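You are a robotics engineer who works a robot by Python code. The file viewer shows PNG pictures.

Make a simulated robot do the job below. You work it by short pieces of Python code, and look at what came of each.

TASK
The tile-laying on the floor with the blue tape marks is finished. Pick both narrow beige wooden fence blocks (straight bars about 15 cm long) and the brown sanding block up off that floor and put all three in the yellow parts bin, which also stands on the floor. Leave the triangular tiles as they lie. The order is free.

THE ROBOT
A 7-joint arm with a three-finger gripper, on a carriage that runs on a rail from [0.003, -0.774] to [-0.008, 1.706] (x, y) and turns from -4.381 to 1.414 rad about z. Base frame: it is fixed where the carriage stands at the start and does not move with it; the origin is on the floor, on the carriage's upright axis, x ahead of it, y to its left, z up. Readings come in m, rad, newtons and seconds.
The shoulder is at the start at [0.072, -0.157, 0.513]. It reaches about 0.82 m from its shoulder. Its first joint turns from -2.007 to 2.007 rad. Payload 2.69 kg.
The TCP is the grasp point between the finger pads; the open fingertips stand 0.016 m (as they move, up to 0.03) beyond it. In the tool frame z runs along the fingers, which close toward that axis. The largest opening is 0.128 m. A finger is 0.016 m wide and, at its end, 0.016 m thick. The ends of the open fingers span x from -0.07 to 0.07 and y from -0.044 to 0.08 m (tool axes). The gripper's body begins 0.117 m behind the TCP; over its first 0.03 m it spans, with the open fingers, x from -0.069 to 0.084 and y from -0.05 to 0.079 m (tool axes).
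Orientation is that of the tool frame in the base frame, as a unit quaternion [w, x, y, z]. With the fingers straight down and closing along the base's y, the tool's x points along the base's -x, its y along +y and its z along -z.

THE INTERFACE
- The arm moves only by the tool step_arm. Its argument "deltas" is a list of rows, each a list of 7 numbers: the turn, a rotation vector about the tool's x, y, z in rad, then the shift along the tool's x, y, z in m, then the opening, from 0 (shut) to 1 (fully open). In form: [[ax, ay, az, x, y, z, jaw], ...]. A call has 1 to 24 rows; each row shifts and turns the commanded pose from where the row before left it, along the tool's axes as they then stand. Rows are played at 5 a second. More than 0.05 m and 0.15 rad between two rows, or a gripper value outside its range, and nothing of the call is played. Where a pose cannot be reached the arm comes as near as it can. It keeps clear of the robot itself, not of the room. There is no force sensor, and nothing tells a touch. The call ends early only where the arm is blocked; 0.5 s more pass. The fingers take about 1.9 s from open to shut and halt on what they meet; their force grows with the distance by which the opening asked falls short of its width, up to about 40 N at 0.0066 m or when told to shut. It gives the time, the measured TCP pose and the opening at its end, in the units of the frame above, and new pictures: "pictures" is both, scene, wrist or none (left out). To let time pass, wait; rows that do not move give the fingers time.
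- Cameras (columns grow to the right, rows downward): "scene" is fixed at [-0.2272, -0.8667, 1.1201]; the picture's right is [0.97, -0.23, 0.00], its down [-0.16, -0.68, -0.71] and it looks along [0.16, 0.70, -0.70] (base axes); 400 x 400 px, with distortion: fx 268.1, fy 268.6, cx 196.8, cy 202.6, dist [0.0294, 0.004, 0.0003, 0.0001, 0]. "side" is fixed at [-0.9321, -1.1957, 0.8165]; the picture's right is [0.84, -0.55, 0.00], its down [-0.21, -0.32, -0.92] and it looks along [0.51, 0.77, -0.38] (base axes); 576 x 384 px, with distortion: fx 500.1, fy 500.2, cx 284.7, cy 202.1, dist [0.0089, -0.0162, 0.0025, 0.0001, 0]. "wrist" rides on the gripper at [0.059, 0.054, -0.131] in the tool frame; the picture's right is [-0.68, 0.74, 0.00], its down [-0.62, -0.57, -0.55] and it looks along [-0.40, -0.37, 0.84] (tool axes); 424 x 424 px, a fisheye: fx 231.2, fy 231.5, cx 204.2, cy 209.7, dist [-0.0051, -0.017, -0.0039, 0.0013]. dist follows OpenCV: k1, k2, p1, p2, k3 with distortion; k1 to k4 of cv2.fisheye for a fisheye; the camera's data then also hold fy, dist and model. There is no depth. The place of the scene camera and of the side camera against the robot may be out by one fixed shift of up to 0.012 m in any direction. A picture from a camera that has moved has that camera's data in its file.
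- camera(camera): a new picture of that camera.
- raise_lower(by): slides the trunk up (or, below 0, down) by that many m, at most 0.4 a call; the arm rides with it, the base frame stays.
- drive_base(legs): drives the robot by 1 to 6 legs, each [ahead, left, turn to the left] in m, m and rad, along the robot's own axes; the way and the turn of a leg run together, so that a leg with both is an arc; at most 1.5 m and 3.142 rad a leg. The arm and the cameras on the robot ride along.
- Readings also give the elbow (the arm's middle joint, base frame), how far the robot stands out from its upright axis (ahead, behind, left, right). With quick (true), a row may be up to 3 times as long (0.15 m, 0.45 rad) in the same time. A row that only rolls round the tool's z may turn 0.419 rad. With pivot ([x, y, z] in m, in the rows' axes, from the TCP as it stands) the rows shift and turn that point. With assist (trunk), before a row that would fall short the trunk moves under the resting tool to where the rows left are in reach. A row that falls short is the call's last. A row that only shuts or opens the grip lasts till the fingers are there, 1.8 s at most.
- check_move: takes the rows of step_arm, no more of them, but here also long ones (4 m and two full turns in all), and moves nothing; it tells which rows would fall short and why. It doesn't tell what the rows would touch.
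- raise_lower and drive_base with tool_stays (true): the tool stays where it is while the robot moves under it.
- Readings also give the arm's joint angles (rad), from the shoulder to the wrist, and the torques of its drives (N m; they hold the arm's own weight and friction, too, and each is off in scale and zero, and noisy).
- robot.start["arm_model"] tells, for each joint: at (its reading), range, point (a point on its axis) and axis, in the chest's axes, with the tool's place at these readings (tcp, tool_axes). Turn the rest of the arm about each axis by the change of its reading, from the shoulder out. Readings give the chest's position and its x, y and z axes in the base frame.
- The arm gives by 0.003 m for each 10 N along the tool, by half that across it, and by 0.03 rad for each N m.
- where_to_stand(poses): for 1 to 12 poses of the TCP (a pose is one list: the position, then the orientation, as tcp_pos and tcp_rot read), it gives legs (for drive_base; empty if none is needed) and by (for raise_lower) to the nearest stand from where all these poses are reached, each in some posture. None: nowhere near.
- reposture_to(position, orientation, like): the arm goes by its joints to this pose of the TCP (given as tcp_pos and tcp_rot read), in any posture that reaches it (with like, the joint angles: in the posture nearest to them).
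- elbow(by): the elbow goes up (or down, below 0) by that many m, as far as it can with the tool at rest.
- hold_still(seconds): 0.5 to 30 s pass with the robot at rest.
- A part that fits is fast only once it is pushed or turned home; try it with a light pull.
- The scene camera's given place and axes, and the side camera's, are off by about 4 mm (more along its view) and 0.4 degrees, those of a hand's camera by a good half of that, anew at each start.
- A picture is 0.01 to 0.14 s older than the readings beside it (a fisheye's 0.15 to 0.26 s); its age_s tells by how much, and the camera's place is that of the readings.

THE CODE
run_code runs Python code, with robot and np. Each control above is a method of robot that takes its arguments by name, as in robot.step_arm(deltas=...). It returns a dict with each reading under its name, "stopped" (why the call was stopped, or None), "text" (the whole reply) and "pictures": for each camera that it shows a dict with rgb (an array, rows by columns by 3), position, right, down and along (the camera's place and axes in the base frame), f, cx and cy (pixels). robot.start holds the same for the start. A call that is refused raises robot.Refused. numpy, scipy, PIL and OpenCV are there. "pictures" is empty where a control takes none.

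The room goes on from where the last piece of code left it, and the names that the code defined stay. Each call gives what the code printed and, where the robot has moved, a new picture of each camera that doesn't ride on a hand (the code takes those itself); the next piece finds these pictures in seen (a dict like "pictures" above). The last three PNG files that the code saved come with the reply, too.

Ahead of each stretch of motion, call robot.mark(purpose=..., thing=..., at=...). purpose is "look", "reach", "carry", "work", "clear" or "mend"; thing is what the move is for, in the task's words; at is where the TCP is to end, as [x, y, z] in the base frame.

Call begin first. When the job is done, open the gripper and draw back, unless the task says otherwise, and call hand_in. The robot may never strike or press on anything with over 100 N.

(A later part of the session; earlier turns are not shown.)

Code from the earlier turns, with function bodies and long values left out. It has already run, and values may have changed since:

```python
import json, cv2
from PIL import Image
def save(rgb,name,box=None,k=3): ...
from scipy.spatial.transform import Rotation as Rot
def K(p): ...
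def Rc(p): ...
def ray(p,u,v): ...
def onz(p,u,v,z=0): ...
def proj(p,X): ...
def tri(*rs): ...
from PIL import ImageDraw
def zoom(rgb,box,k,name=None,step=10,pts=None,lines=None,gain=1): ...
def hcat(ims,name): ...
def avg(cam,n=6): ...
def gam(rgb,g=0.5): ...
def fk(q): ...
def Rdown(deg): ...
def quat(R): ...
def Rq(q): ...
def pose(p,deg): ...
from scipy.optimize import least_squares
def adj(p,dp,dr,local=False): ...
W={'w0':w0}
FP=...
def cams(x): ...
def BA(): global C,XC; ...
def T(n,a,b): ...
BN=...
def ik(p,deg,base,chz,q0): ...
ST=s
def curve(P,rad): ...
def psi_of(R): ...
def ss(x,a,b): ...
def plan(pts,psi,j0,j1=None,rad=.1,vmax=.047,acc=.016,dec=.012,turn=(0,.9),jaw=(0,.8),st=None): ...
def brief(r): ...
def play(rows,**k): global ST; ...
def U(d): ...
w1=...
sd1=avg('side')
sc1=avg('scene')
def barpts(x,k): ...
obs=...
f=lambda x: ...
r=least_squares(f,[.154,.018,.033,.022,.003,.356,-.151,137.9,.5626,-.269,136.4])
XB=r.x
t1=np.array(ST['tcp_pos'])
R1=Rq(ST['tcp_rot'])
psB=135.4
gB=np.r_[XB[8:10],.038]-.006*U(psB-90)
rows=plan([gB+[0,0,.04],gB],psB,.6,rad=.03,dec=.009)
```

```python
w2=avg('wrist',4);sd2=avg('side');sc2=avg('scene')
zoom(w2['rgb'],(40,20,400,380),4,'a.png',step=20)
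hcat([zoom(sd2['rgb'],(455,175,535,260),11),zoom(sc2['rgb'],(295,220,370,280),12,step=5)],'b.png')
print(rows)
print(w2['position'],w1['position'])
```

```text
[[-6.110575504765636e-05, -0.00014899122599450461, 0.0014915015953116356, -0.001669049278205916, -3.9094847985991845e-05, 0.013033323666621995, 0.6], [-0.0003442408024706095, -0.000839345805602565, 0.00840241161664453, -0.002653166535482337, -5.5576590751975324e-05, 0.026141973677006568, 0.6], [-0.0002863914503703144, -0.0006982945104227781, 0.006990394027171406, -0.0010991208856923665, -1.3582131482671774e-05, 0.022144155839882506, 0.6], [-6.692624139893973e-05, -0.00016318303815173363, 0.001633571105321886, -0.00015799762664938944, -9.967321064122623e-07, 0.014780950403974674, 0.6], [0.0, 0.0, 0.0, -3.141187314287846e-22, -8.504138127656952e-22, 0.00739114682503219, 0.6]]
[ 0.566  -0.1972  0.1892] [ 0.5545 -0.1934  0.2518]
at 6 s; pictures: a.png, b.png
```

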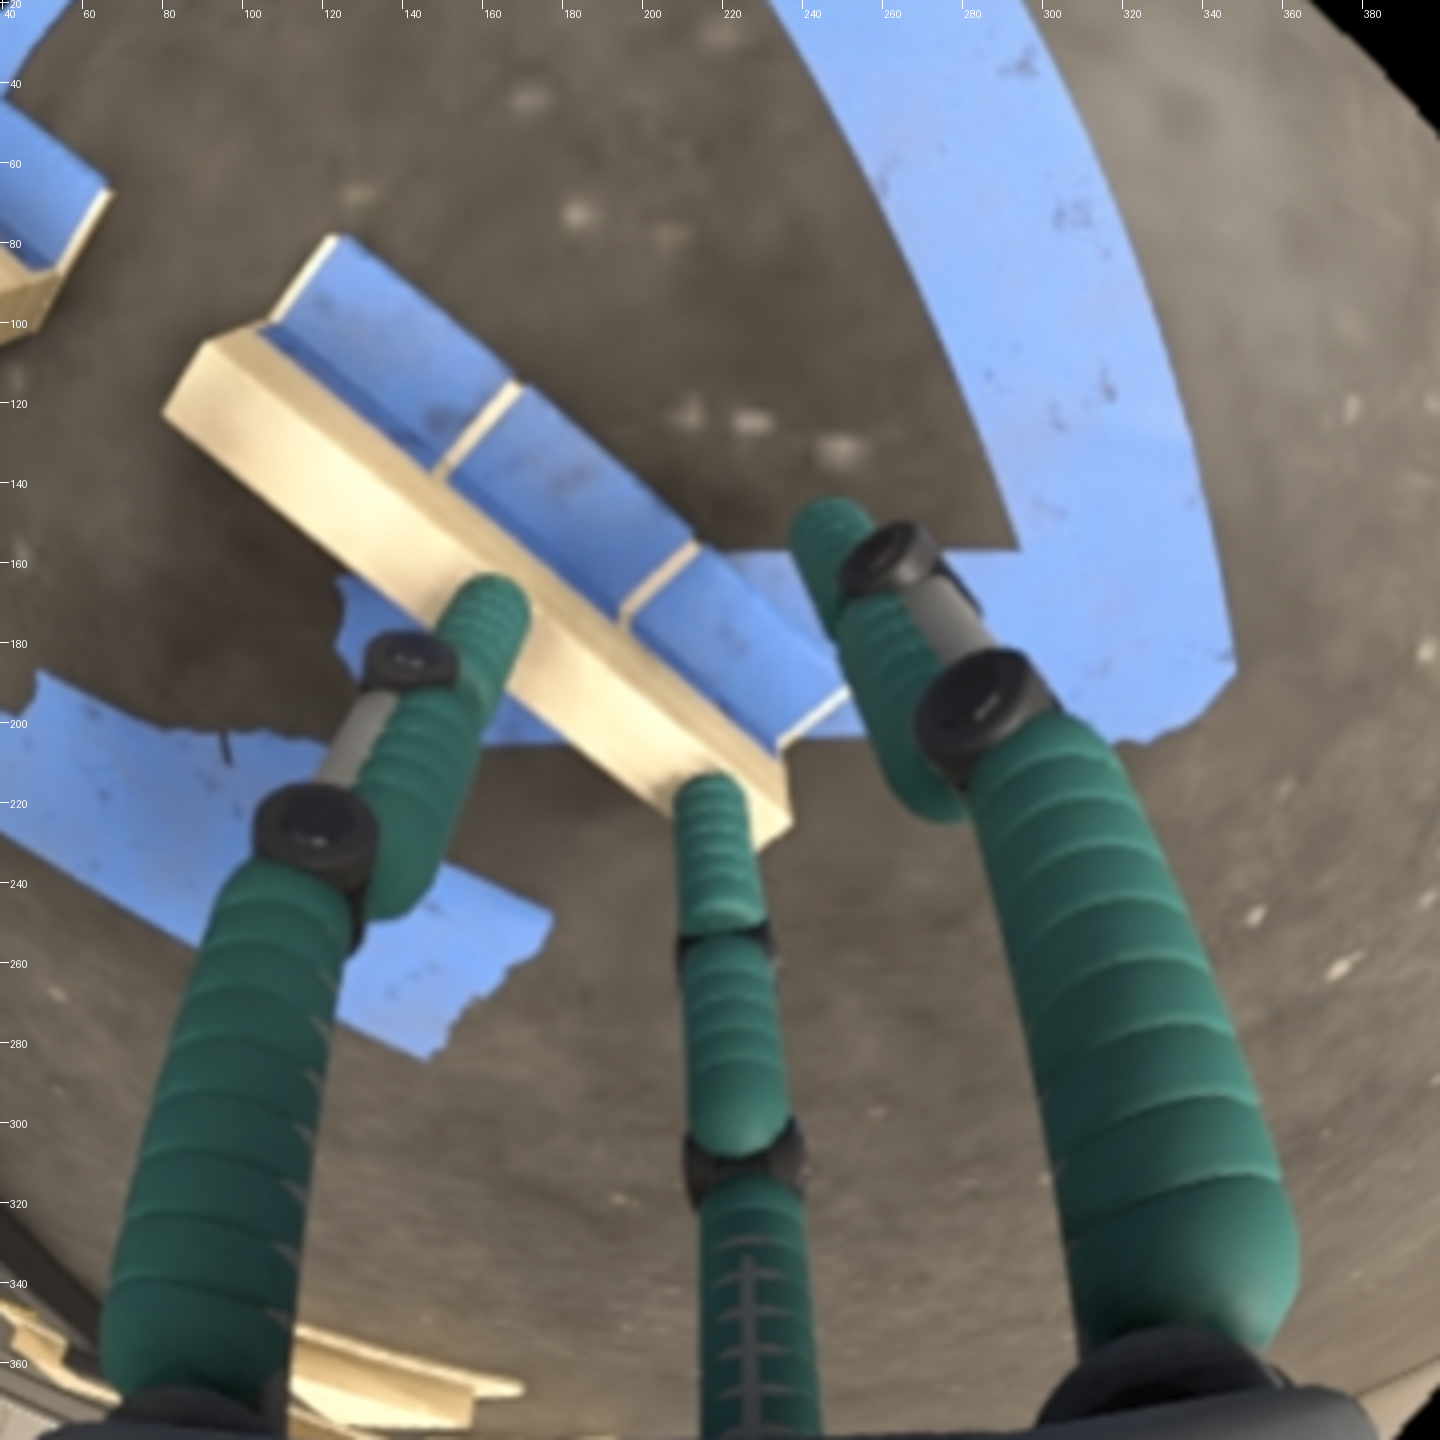

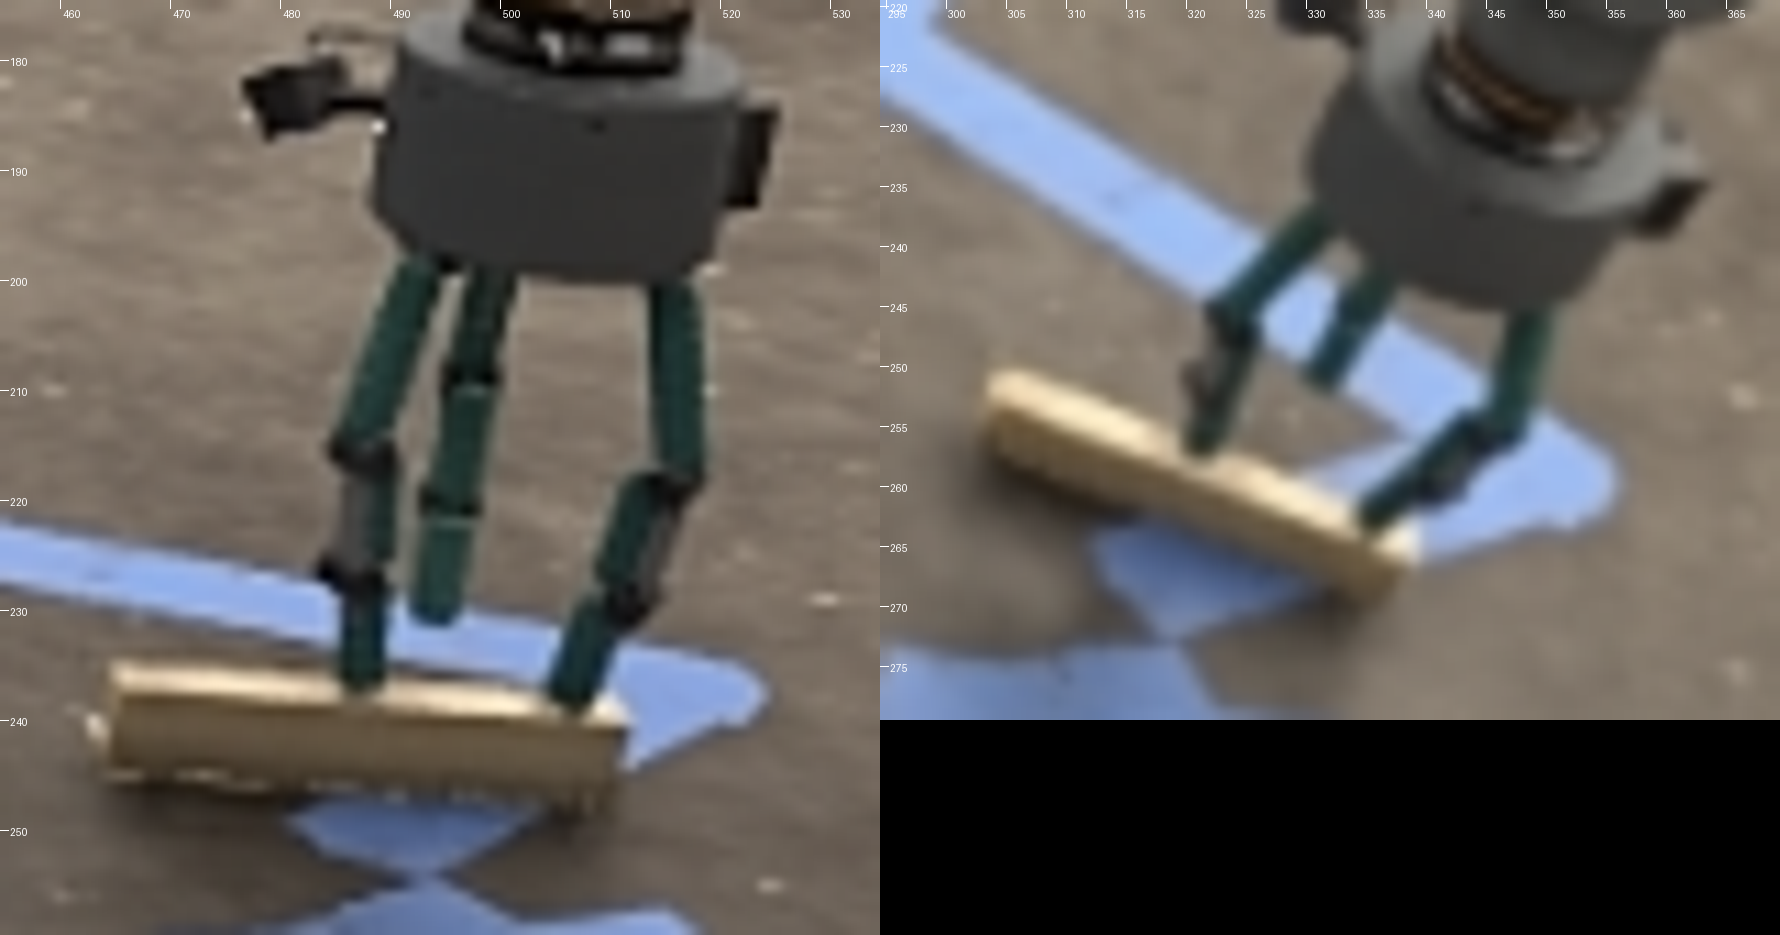

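```python
def wc(p): return adj(p,XC[15:18],XC[18:21],True)
rr=robot.camera(camera='wrist');print(rr['text']);print(rr['pictures']['wrist']['age_s'])
L_,wd_,h_,fw_,ft_=XB[:5]
def barloc(su,kind): return np.array({'tn':[su*L_/2,wd_/2,h_],'tf':[su*L_/2,-wd_/2,h_],'bn':[su*L_/2,wd_/2,0],'fo':[su*L_/2,-wd_/2-fw_,ft_],'fi':[su*L_/2,-wd_/2,ft_],'tc':[su*L_/2,0,h_]}[kind])
def fitbar(obs,x0,full=False):
    def P(x,su,kind):
        R=Rot.from_euler('ZYX',[x[2],x[5] if full else 0,x[4] if full else 0],degrees=True).as_matrix()
        return R@barloc(su,kind)+[x[0],x[1],x[3] if full else 0]
    r=least_squares(lambda x:np.concatenate([proj(c,P(x,su,kind))[0]-q for su,kind,c,q in obs]),list(x0)+([0,0,0] if full else []));print(r.x,np.round(r.fun,1));return r.x
c2=wc(w2)
ow=[(1,'tn',c2,(79.5,122.5)),(1,'tf',c2,(90.5,105)),(1,'fo',c2,(122,77.7)),(-1,'tf',c2,(237.8,225)),(-1,'fi',c2,(235,207))]
of=[(1,'tc',C['sd'],(464.6,235.8)),(-1,'tc',C['sd'],(511.3,239.6)),(1,'tc',C['sc'],(303.8,251.5)),(-1,'tc',C['sc'],(339,265.3))]
fitbar(ow,[.54,-.29,135],True);fitbar(of,[.54,-.29,135]);xb=fitbar(ow+of,[.54,-.29,135],True)
```

```text
taken
0.218
[  0.5279  -0.2739 138.6189  -0.0016   0.0607   0.2571] [-0.   0.5  0.2 -0.6 -0.1  0.1 -0.2  0.3  0.1 -0.3]
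[  0.5249  -0.2779 137.5941] [-0.1  0.2 -0.1 -0.3  0.5  0.  -0.3  0.2]
[  0.528   -0.274  138.341   -0.0017  -0.1526  -0.3314] [ 0.   0.7  0.4 -0.4  0.   0.  -0.3  0.3 -0.1 -0.5 -0.4  0.  -0.7 -0.5  0.6 -0.4 -0.3 -0.5]
at 6 s; pictures: none, as the robot has not moved
```

```python
psB=138.4;gB=np.array([.528,-.274,.038])-.008*U(psB-90)
robot.mark(purpose='mend',thing='far beige fence block',at=[float(a) for a in gB+[0,0,.05]])
p=np.array(ST['tcp_pos'])
rows=plan([p+[0,0,.035],gB+[0,0,.052]],psB,.5,.66,rad=.015,acc=.012,dec=.01,vmax=.02,jaw=(.25,.9),turn=(.1,.9))
play(rows)
w3=avg('wrist',4);c3=wc(w3)
def barlines(x,c):
    R=Rot.from_euler('Z',x[2],degrees=True).as_matrix();P=lambda su,k:R@barloc(su,k)+[x[0],x[1],0]
    out=[]
    for loop in ([(1,'tn'),(1,'tf'),(-1,'tf'),(-1,'tn'),(1,'tn')],[(1,'fi'),(1,'fo'),(-1,'fo'),(-1,'fi')]):
        Q=[P(*a) for a in loop];out.append(proj(c,np.concatenate([np.linspace(Q[i],Q[i+1],8) for i in range(len(Q)-1)])))
    return out
zoom(w3['rgb'],(90,50,330,290),5,'a.png',lines=barlines([.528,-.274,138.4],c3))
```

```text
t 7.2 tcp [0.5202, -0.2788, 0.086] psi 138.2 z [ 0.0073  0.0079 -0.9999] w 0.0844 
 q [0.332, 0.309, 1.285, 1.567, -0.045, 0.333, -0.03] tau [0.82, -1.54, -15.76, -2.57, -0.1, 0.06, 0.12] base [-0.0042, 0.0028, -0.003] chest [0.0005, -0.0016, 0.5328] stopped None
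at 7 s; pictures: scene, side, a.png
```

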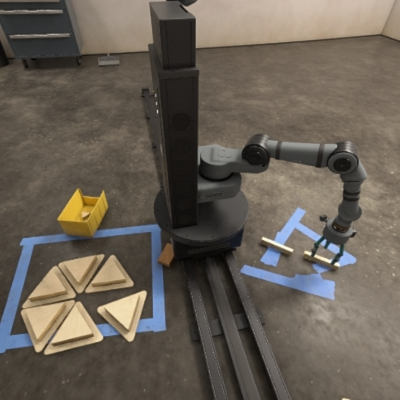

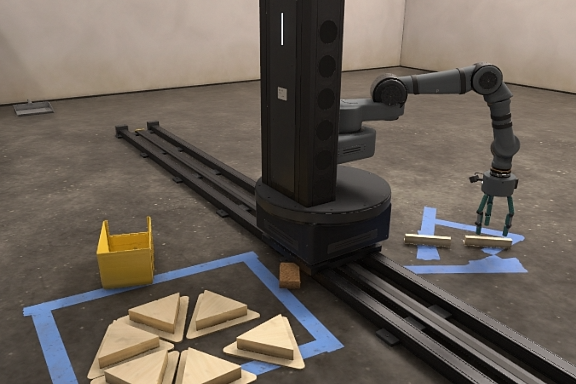

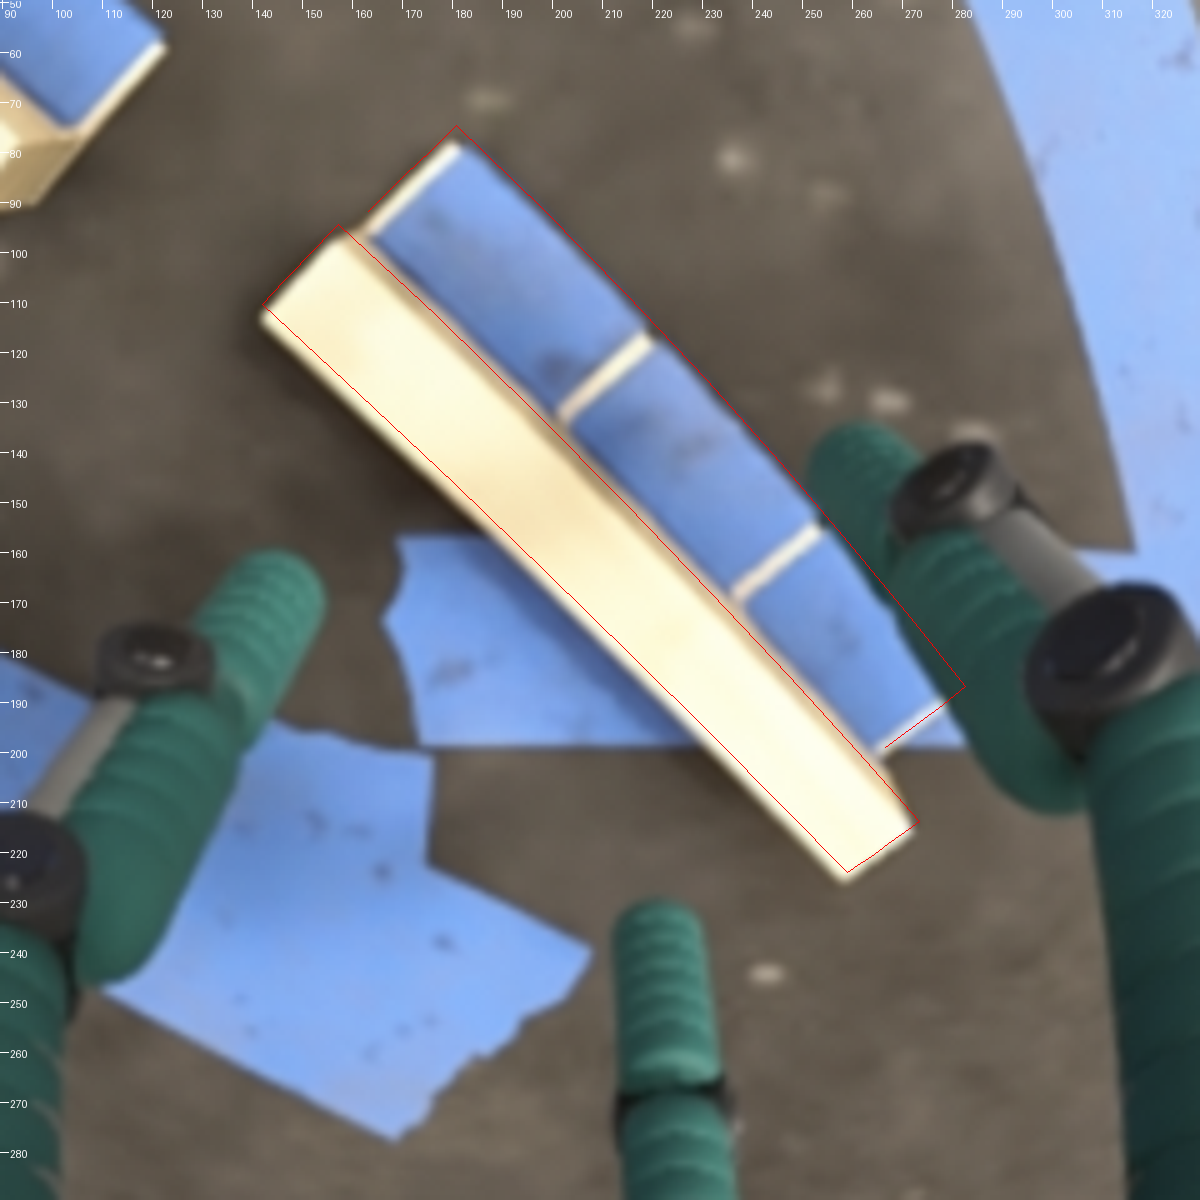

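```python
gB=np.array([.527,-.275,.038])-.007*U(psB-90)
robot.mark(purpose='reach',thing='far beige fence block',at=[float(a) for a in gB])
rows=plan([gB],psB,.66,acc=.012,dec=.007)
if play(rows) and abs(ST['tcp_pos'][2]-.038)<.003:
    play([[0,0,0,0,0,0,0]])
w4=avg('wrist',3);sd4=avg('side',3)
hcat([zoom(w4['rgb'],(60,40,360,340),3,step=20),zoom(sd4['rgb'],(455,185,535,260),11)],'a.png')
```

```text
t 8.4 tcp [0.522, -0.2803, 0.0391] psi 138.5 z [ 0.0019 -0.0007 -1.    ] w 0.0844 
 q [0.34, 0.288, 1.443, 1.417, -0.073, 0.321, 0.007] tau [0.1, -0.78, -15.81, -2.04, 0.06, -0.1, 0.06] base [-0.0042, 0.0028, -0.003] chest [0.0005, -0.0016, 0.5328] stopped None
t 9.7 tcp [0.5221, -0.2802, 0.0388] psi 138.5 z [ 0.0026  0.0012 -1.    ] w 0.0286 
 q [0.34, 0.288, 1.443, 1.417, -0.072, 0.319, 0.005] tau [0.84, -1.25, -16.14, -2.16, 0.06, 0.03, 0.04] base [-0.0042, 0.0028, -0.003] chest [0.0005, -0.0016, 0.5328] stopped None
at 10 s; pictures: scene, side, a.png
```

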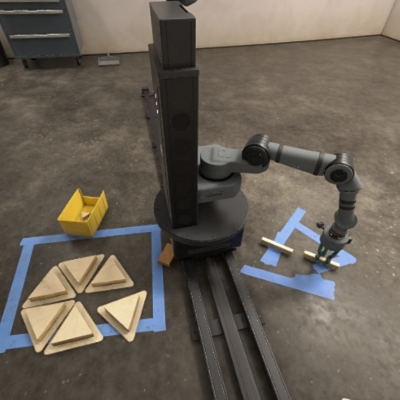

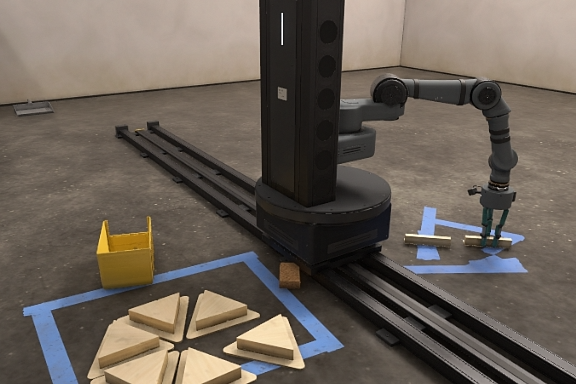

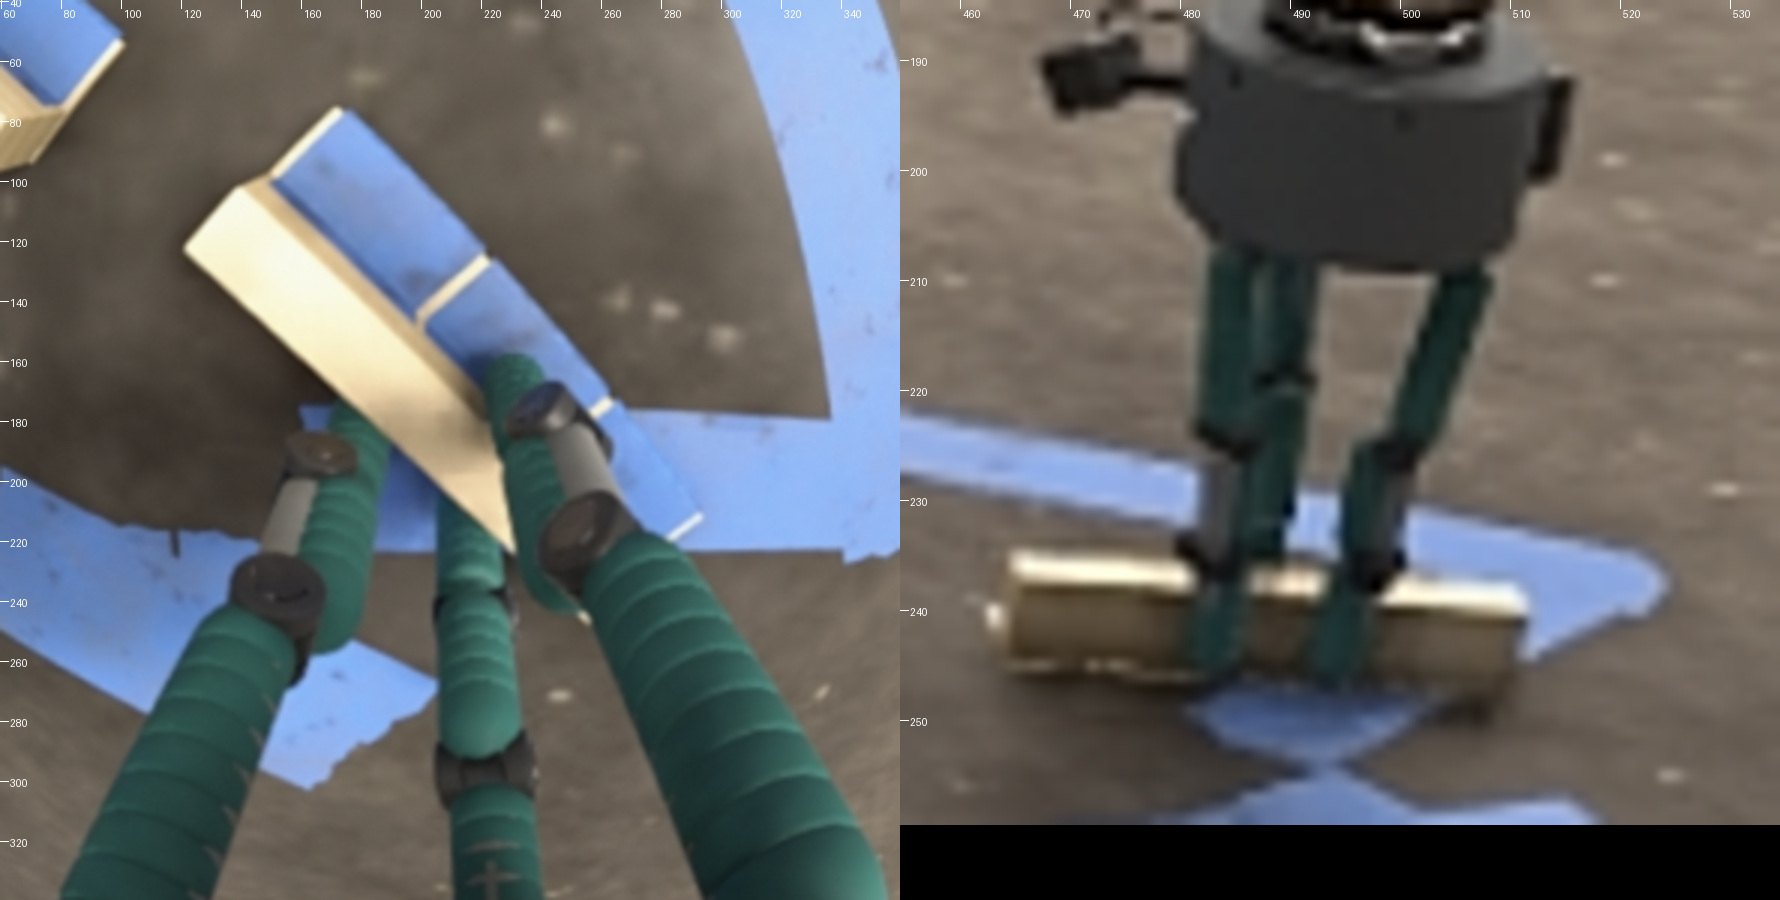

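```python
BC=BN.mean(0)*[1,1,0];ub=U(70.9);vb=U(70.9-90)
look=BC-.15*ub+[0,0,.24]
H=-2.0;Yb=.32
bx,by,h0=ST['robot x, y, heading']
rel=Rot.from_rotvec([0,0,h0-H]).apply(look-[bx-.0014,Yb,0])+[bx,by,0];psr=90+np.degrees(h0-H);print(rel,psr)
p=np.array(ST['tcp_pos'])
rows=plan([p+[0,0,.17],rel],psr,0,rad=.12,acc=.012,turn=(.15,1))
chk=robot.check_move(deltas=rows)['text'];print(len(rows),chk)
if chk.startswith('every'):
    robot.mark(purpose='carry',thing='far beige fence block to the yellow parts bin',at=[float(a) for a in BC+[0,0,.045]])
    ok=play(rows)
    if ok and ST['gripper_width']>.02:
        th=H-h0;M=np.array([[np.sin(th),-(1-np.cos(th))],[1-np.cos(th),np.sin(th)]])/th
        d=Rot.from_rotvec([0,0,-h0]).apply([-.0014,Yb-by,0])[:2];al=np.linalg.solve(M,d);print(al)
        ST=robot.drive_base(legs=[[float(al[0]),float(al[1]),float(th)]]);print(ST['text'])
    w5=avg('wrist',4);zoom(w5['rgb'],(0,0,424,424),3,'a.png',step=20)
```

```text
[ 0.4445 -0.4708  0.24  ] 204.4196716876254
17 every row is in reach
t 13.6 tcp [0.4447, -0.4708, 0.2419] psi -155.6 z [-0.0011 -0.0043 -1.    ] w 0.0286 
 q [0.799, 0.115, 0.995, 1.354, -0.248, 0.92, -1.578] tau [-0.02, -0.94, -17.62, -4.39, -0.06, -0.1, 0.12] base [-0.0042, 0.0028, -0.003] chest [0.0005, -0.0016, 0.5328] stopped None
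[-0.3182  0.2017]
clock: 18.8
tcp_pos: [-0.6127, 0.1076, 0.2414]
tcp_rot: [-0.003, 0.706, 0.709, -0.001]
gripper_width: 0.0286
joint angles: [0.799, 0.115, 0.995, 1.354, -0.248, 0.92, -1.578]
joint torques: [0.22, -1.11, -17.2, -4.93, -0.13, 0.06, 0.12]
elbow: [-0.4251, 0.1534, 0.6603]
trunk travel left (down, up): [-0.15, 0.84]
robot x, y, heading: [-0.0034, 0.3215, -1.991]
stands out: [1.238, 1.503, 0.65, 0.771]
chest position: [-0.0019, 0.3205, 0.5323]
chest axes: [[-0.4096, -0.9123, -0.0001], [0.9123, -0.4096, 0.0], [0.0, 0.0, 1.0]]
cut short: leg 1
at 19 s; pictures: scene, side, a.png
```

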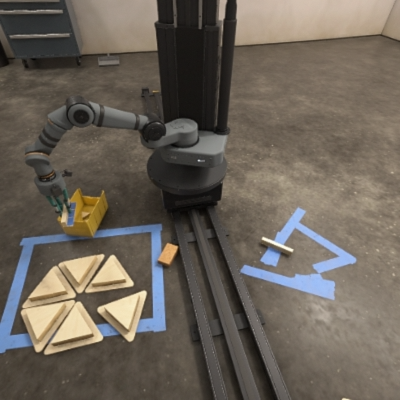

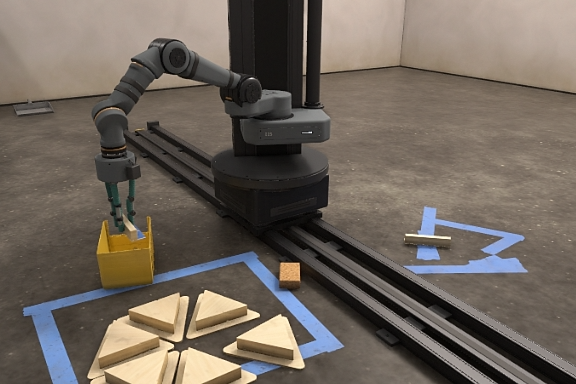

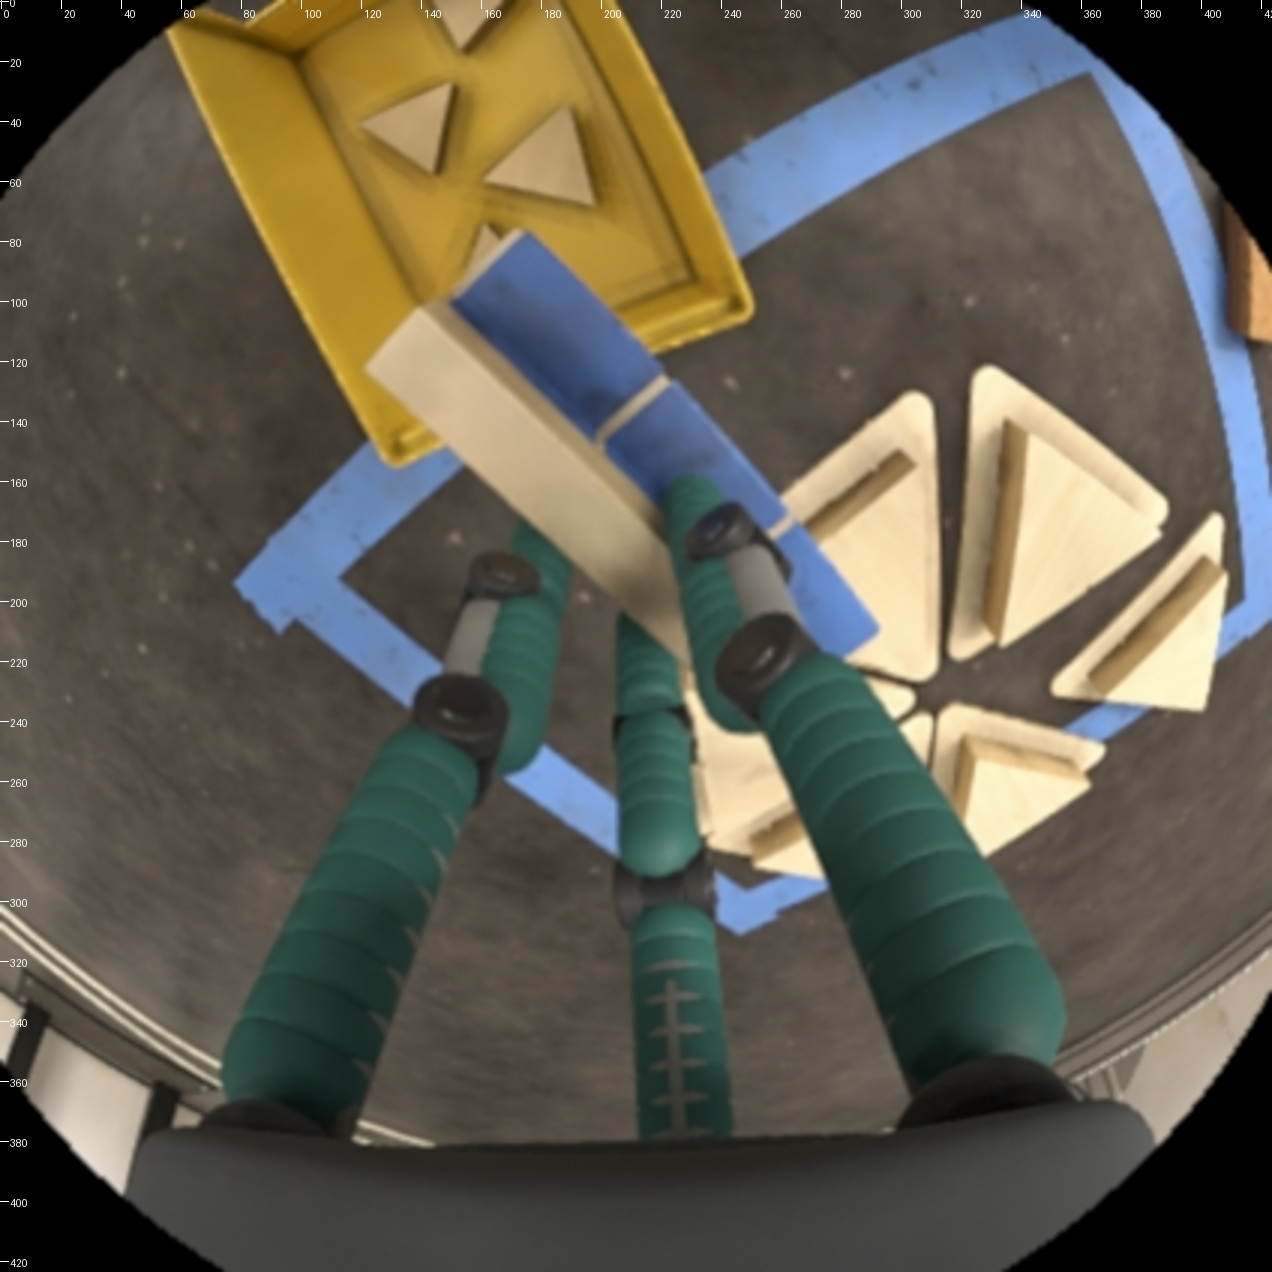

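```python
c5=wc(w5)
zoom(w5['rgb'],(45,0,265,165),7,'a.png')
def ortho(c,rgb,z,org,u,v,ext=(-.16,.16,-.11,.11),res=.0004,gain=1):
    us=np.arange(ext[1],ext[0],-res);vs=np.arange(ext[2],ext[3],res)
    VV,UU=np.meshgrid(vs,us);X=org*[1,1,0]+UU[...,None]*u+VV[...,None]*v+[0,0,z]
    q=proj(c,X.reshape(-1,3)).reshape(*UU.shape,2).astype(np.float32)
    im=Image.fromarray(np.clip(cv2.remap(rgb,q[...,0],q[...,1],cv2.INTER_CUBIC)*float(gain),0,255).astype(np.uint8));d=ImageDraw.Draw(im)
    for a in np.arange(-.3,.3,.02):
        y=(ext[1]-a)/res;x=(a-ext[2])/res
        d.text((2,y-5),'%d'%round(a*1000),fill='white');d.text((x-6,2),'%d'%round(a*1000),fill='white')
        for b in np.arange(-.3,.3,.02):
            x=(b-ext[2])/res;d.ellipse([x-1,y-1,x+1,y+1],fill='red')
    return im
sc5=avg('scene');sd5=avg('side')
hcat([ortho(c5,w5['rgb'],.128,BC,ub,vb),ortho(c5,w5['rgb'],.015,BC,ub,vb),ortho(C['sc'],sc5['rgb'],.015,BC,ub,vb)],'b.png')
hcat([zoom(sc5['rgb'],(145,230,190,280),16,step=5,gain=1.2),zoom(sd5['rgb'],(265,250,315,300),16,step=5,gain=1.2)],'c.png')
```

```text
at 19 s; pictures: a.png, b.png, c.png
```

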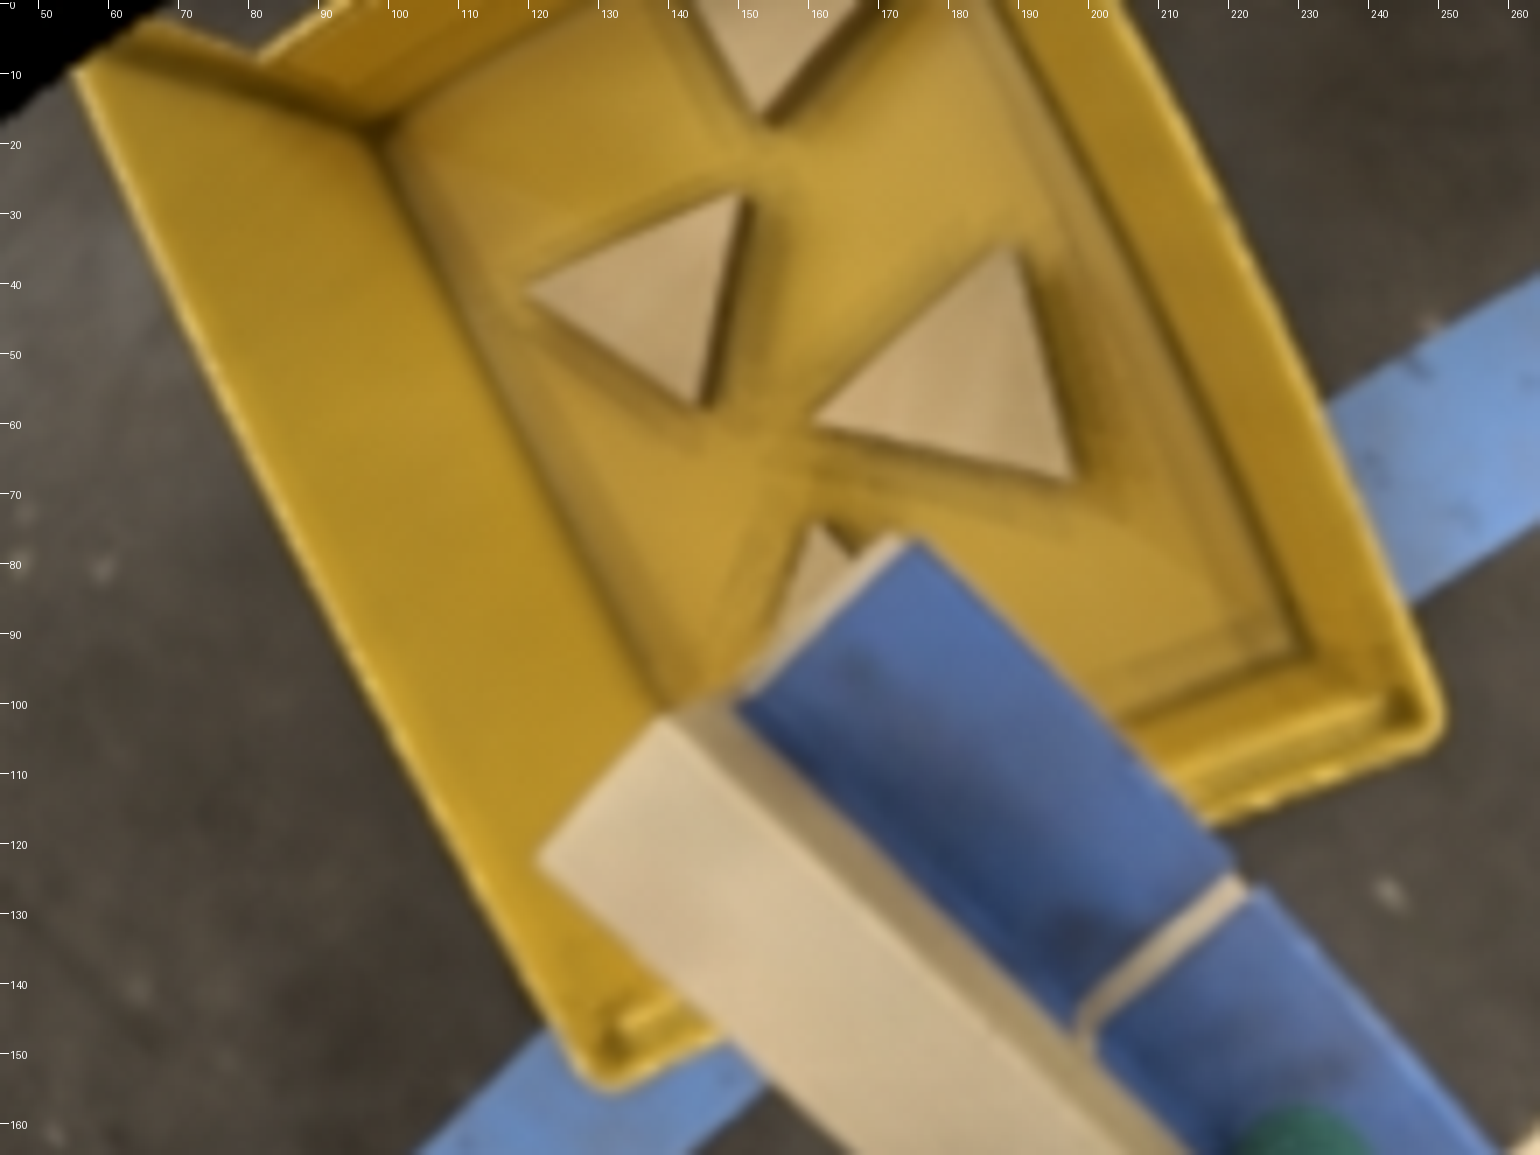

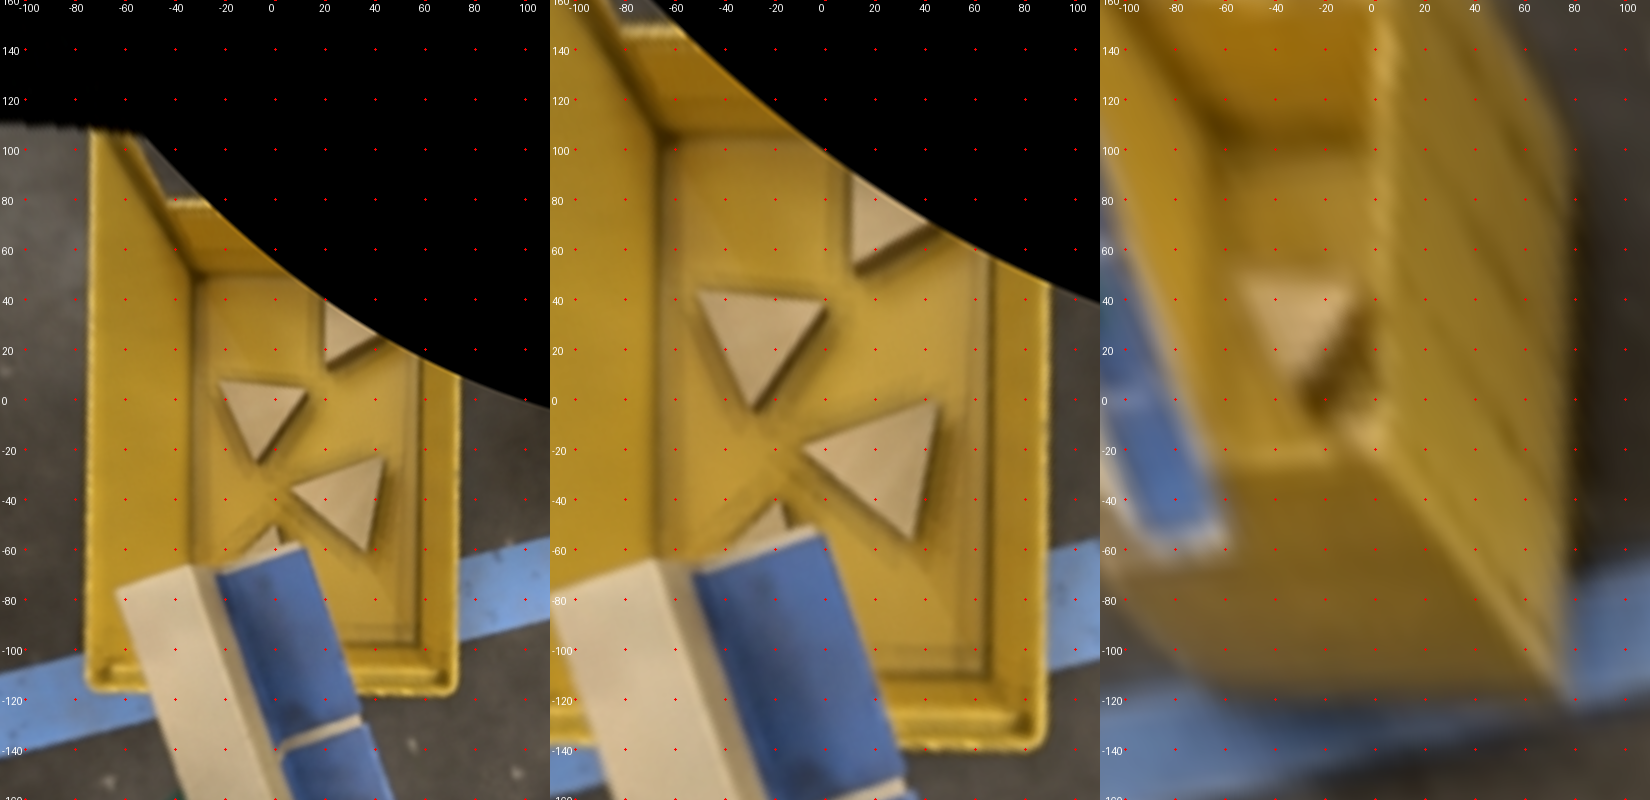

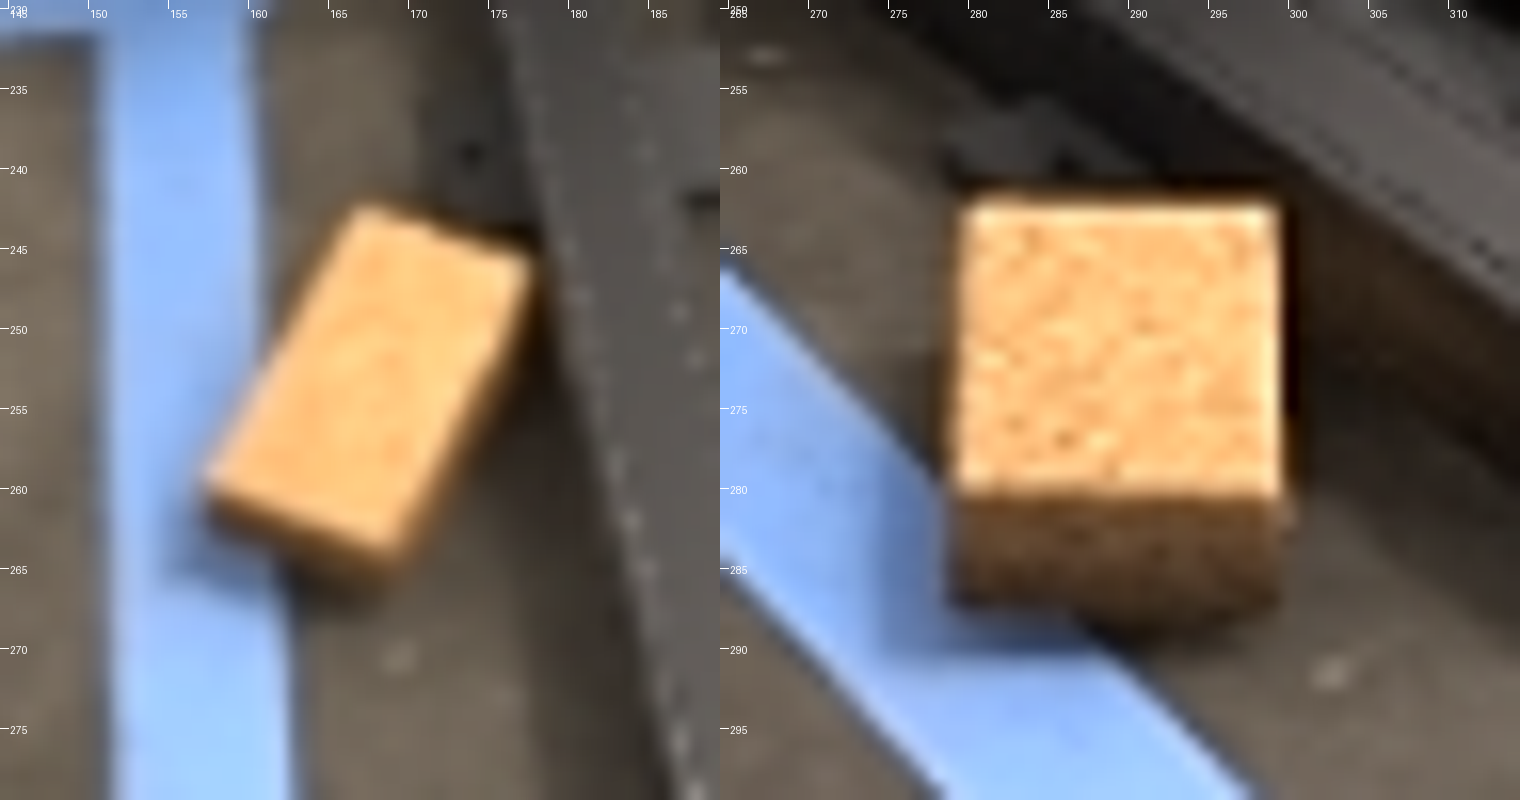

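```python
for a,b in [((119,41),(81.2,211.3)),((150.5,27),(89,212.5)),((144,58),(82,217.3))]:
    X,e=tri(ray(c5,*a),ray(C['sc'],*b));print(X,(X-BC)@ub,(X-BC)@vb,e)
xb=fitbar([(1,'tn',c5,(120.7,122)),(1,'tf',c5,(139,101.5)),(1,'fo',c5,(172,75.3)),(-1,'fo',c5,(293,209)),(1,'fi',c5,(147.5,98.5))],[-.606,.107,90],False) if 0 else None
def fitheld(obs,st):
    t=np.array(st['tcp_pos']);R=Rq(st['tcp_rot'])
    def P(x,su,kind):
        return t+R@(Rot.from_rotvec(x[3:]).apply(barloc(su,kind)*[1,-1,-1])+x[:3])
    r=least_squares(lambda x:np.r_[np.concatenate([proj(c,P(x,su,kind))[0]-q for su,kind,c,q in obs]),x[3:]/.03],[0,.006,.038,0,0,0]);print(r.x,np.round(r.fun,1));return r.x
hb=fitheld([(1,'tn',c5,(120.7,122)),(1,'tf',c5,(139,101.5)),(1,'fo',c5,(172,75.3)),(-1,'fo',c5,(293,209))],ST)
psP=70.9
pl=BC-.008*ub+(-.029-.006)*vb
rows=plan([pl+[0,0,.22],pl+[0,0,.095]],psP,0,rad=.06,acc=.012,dec=.009,vmax=.035,turn=(0,.5))
chk=robot.check_move(deltas=rows+[[0,0,0,0,0,.045,0]])['text'];print(len(rows),chk,pl)
if chk.startswith('every'):
    robot.mark(purpose='carry',thing='far beige fence block into the yellow parts bin',at=[float(a) for a in pl+[0,0,.056]])
    play(rows)
    w6=avg('wrist',4);zoom(w6['rgb'],(0,0,424,424),3,'a.png',step=20)
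    c6=wc(w6);hcat([ortho(c6,w6['rgb'],z,BC,ub,vb) for z in (.128,.015)]+[ortho(c5,w5['rgb'],.015,BC,ub,vb)],'b.png')
```

```text
[-0.6069  0.304   0.0242] 0.04098497456658981 -0.04983793373531001 [0.0001766655961671086, 0.00017666559616723144]
[-0.5619  0.28    0.0294] 0.033131857712926524 0.0005727161932809792 [0.0014642972400186562, 0.001464297240018453]
[-0.6002  0.2527  0.0269] -0.005240329528594346 -0.026696762181713237 [0.0014577848008691754, 0.0014577848008692515]
[ 0.0004  0.0057  0.0434 -0.006  -0.0021 -0.0011] [ 0.4  0.2  0.2 -0.1 -0.6 -0.3 -0.   0.3 -0.2 -0.1 -0. ]
10 every row is in reach [-0.6089  0.2528  0.    ]
t 21.2 tcp [-0.608, 0.2526, 0.0944] psi 71.2 z [ 0.0007 -0.0044 -1.    ] w 0.0286 
 q [0.937, 0.258, 1.346, 1.299, -0.143, 0.576, -1.44] tau [0.35, -1.06, -17.41, -3.14, 0.02, -0.06, 0.06] base [-0.0033, 0.3215, -1.991] chest [-0.0019, 0.3206, 0.5323] stopped None
at 21 s; pictures: scene, side, a.png, b.png
```

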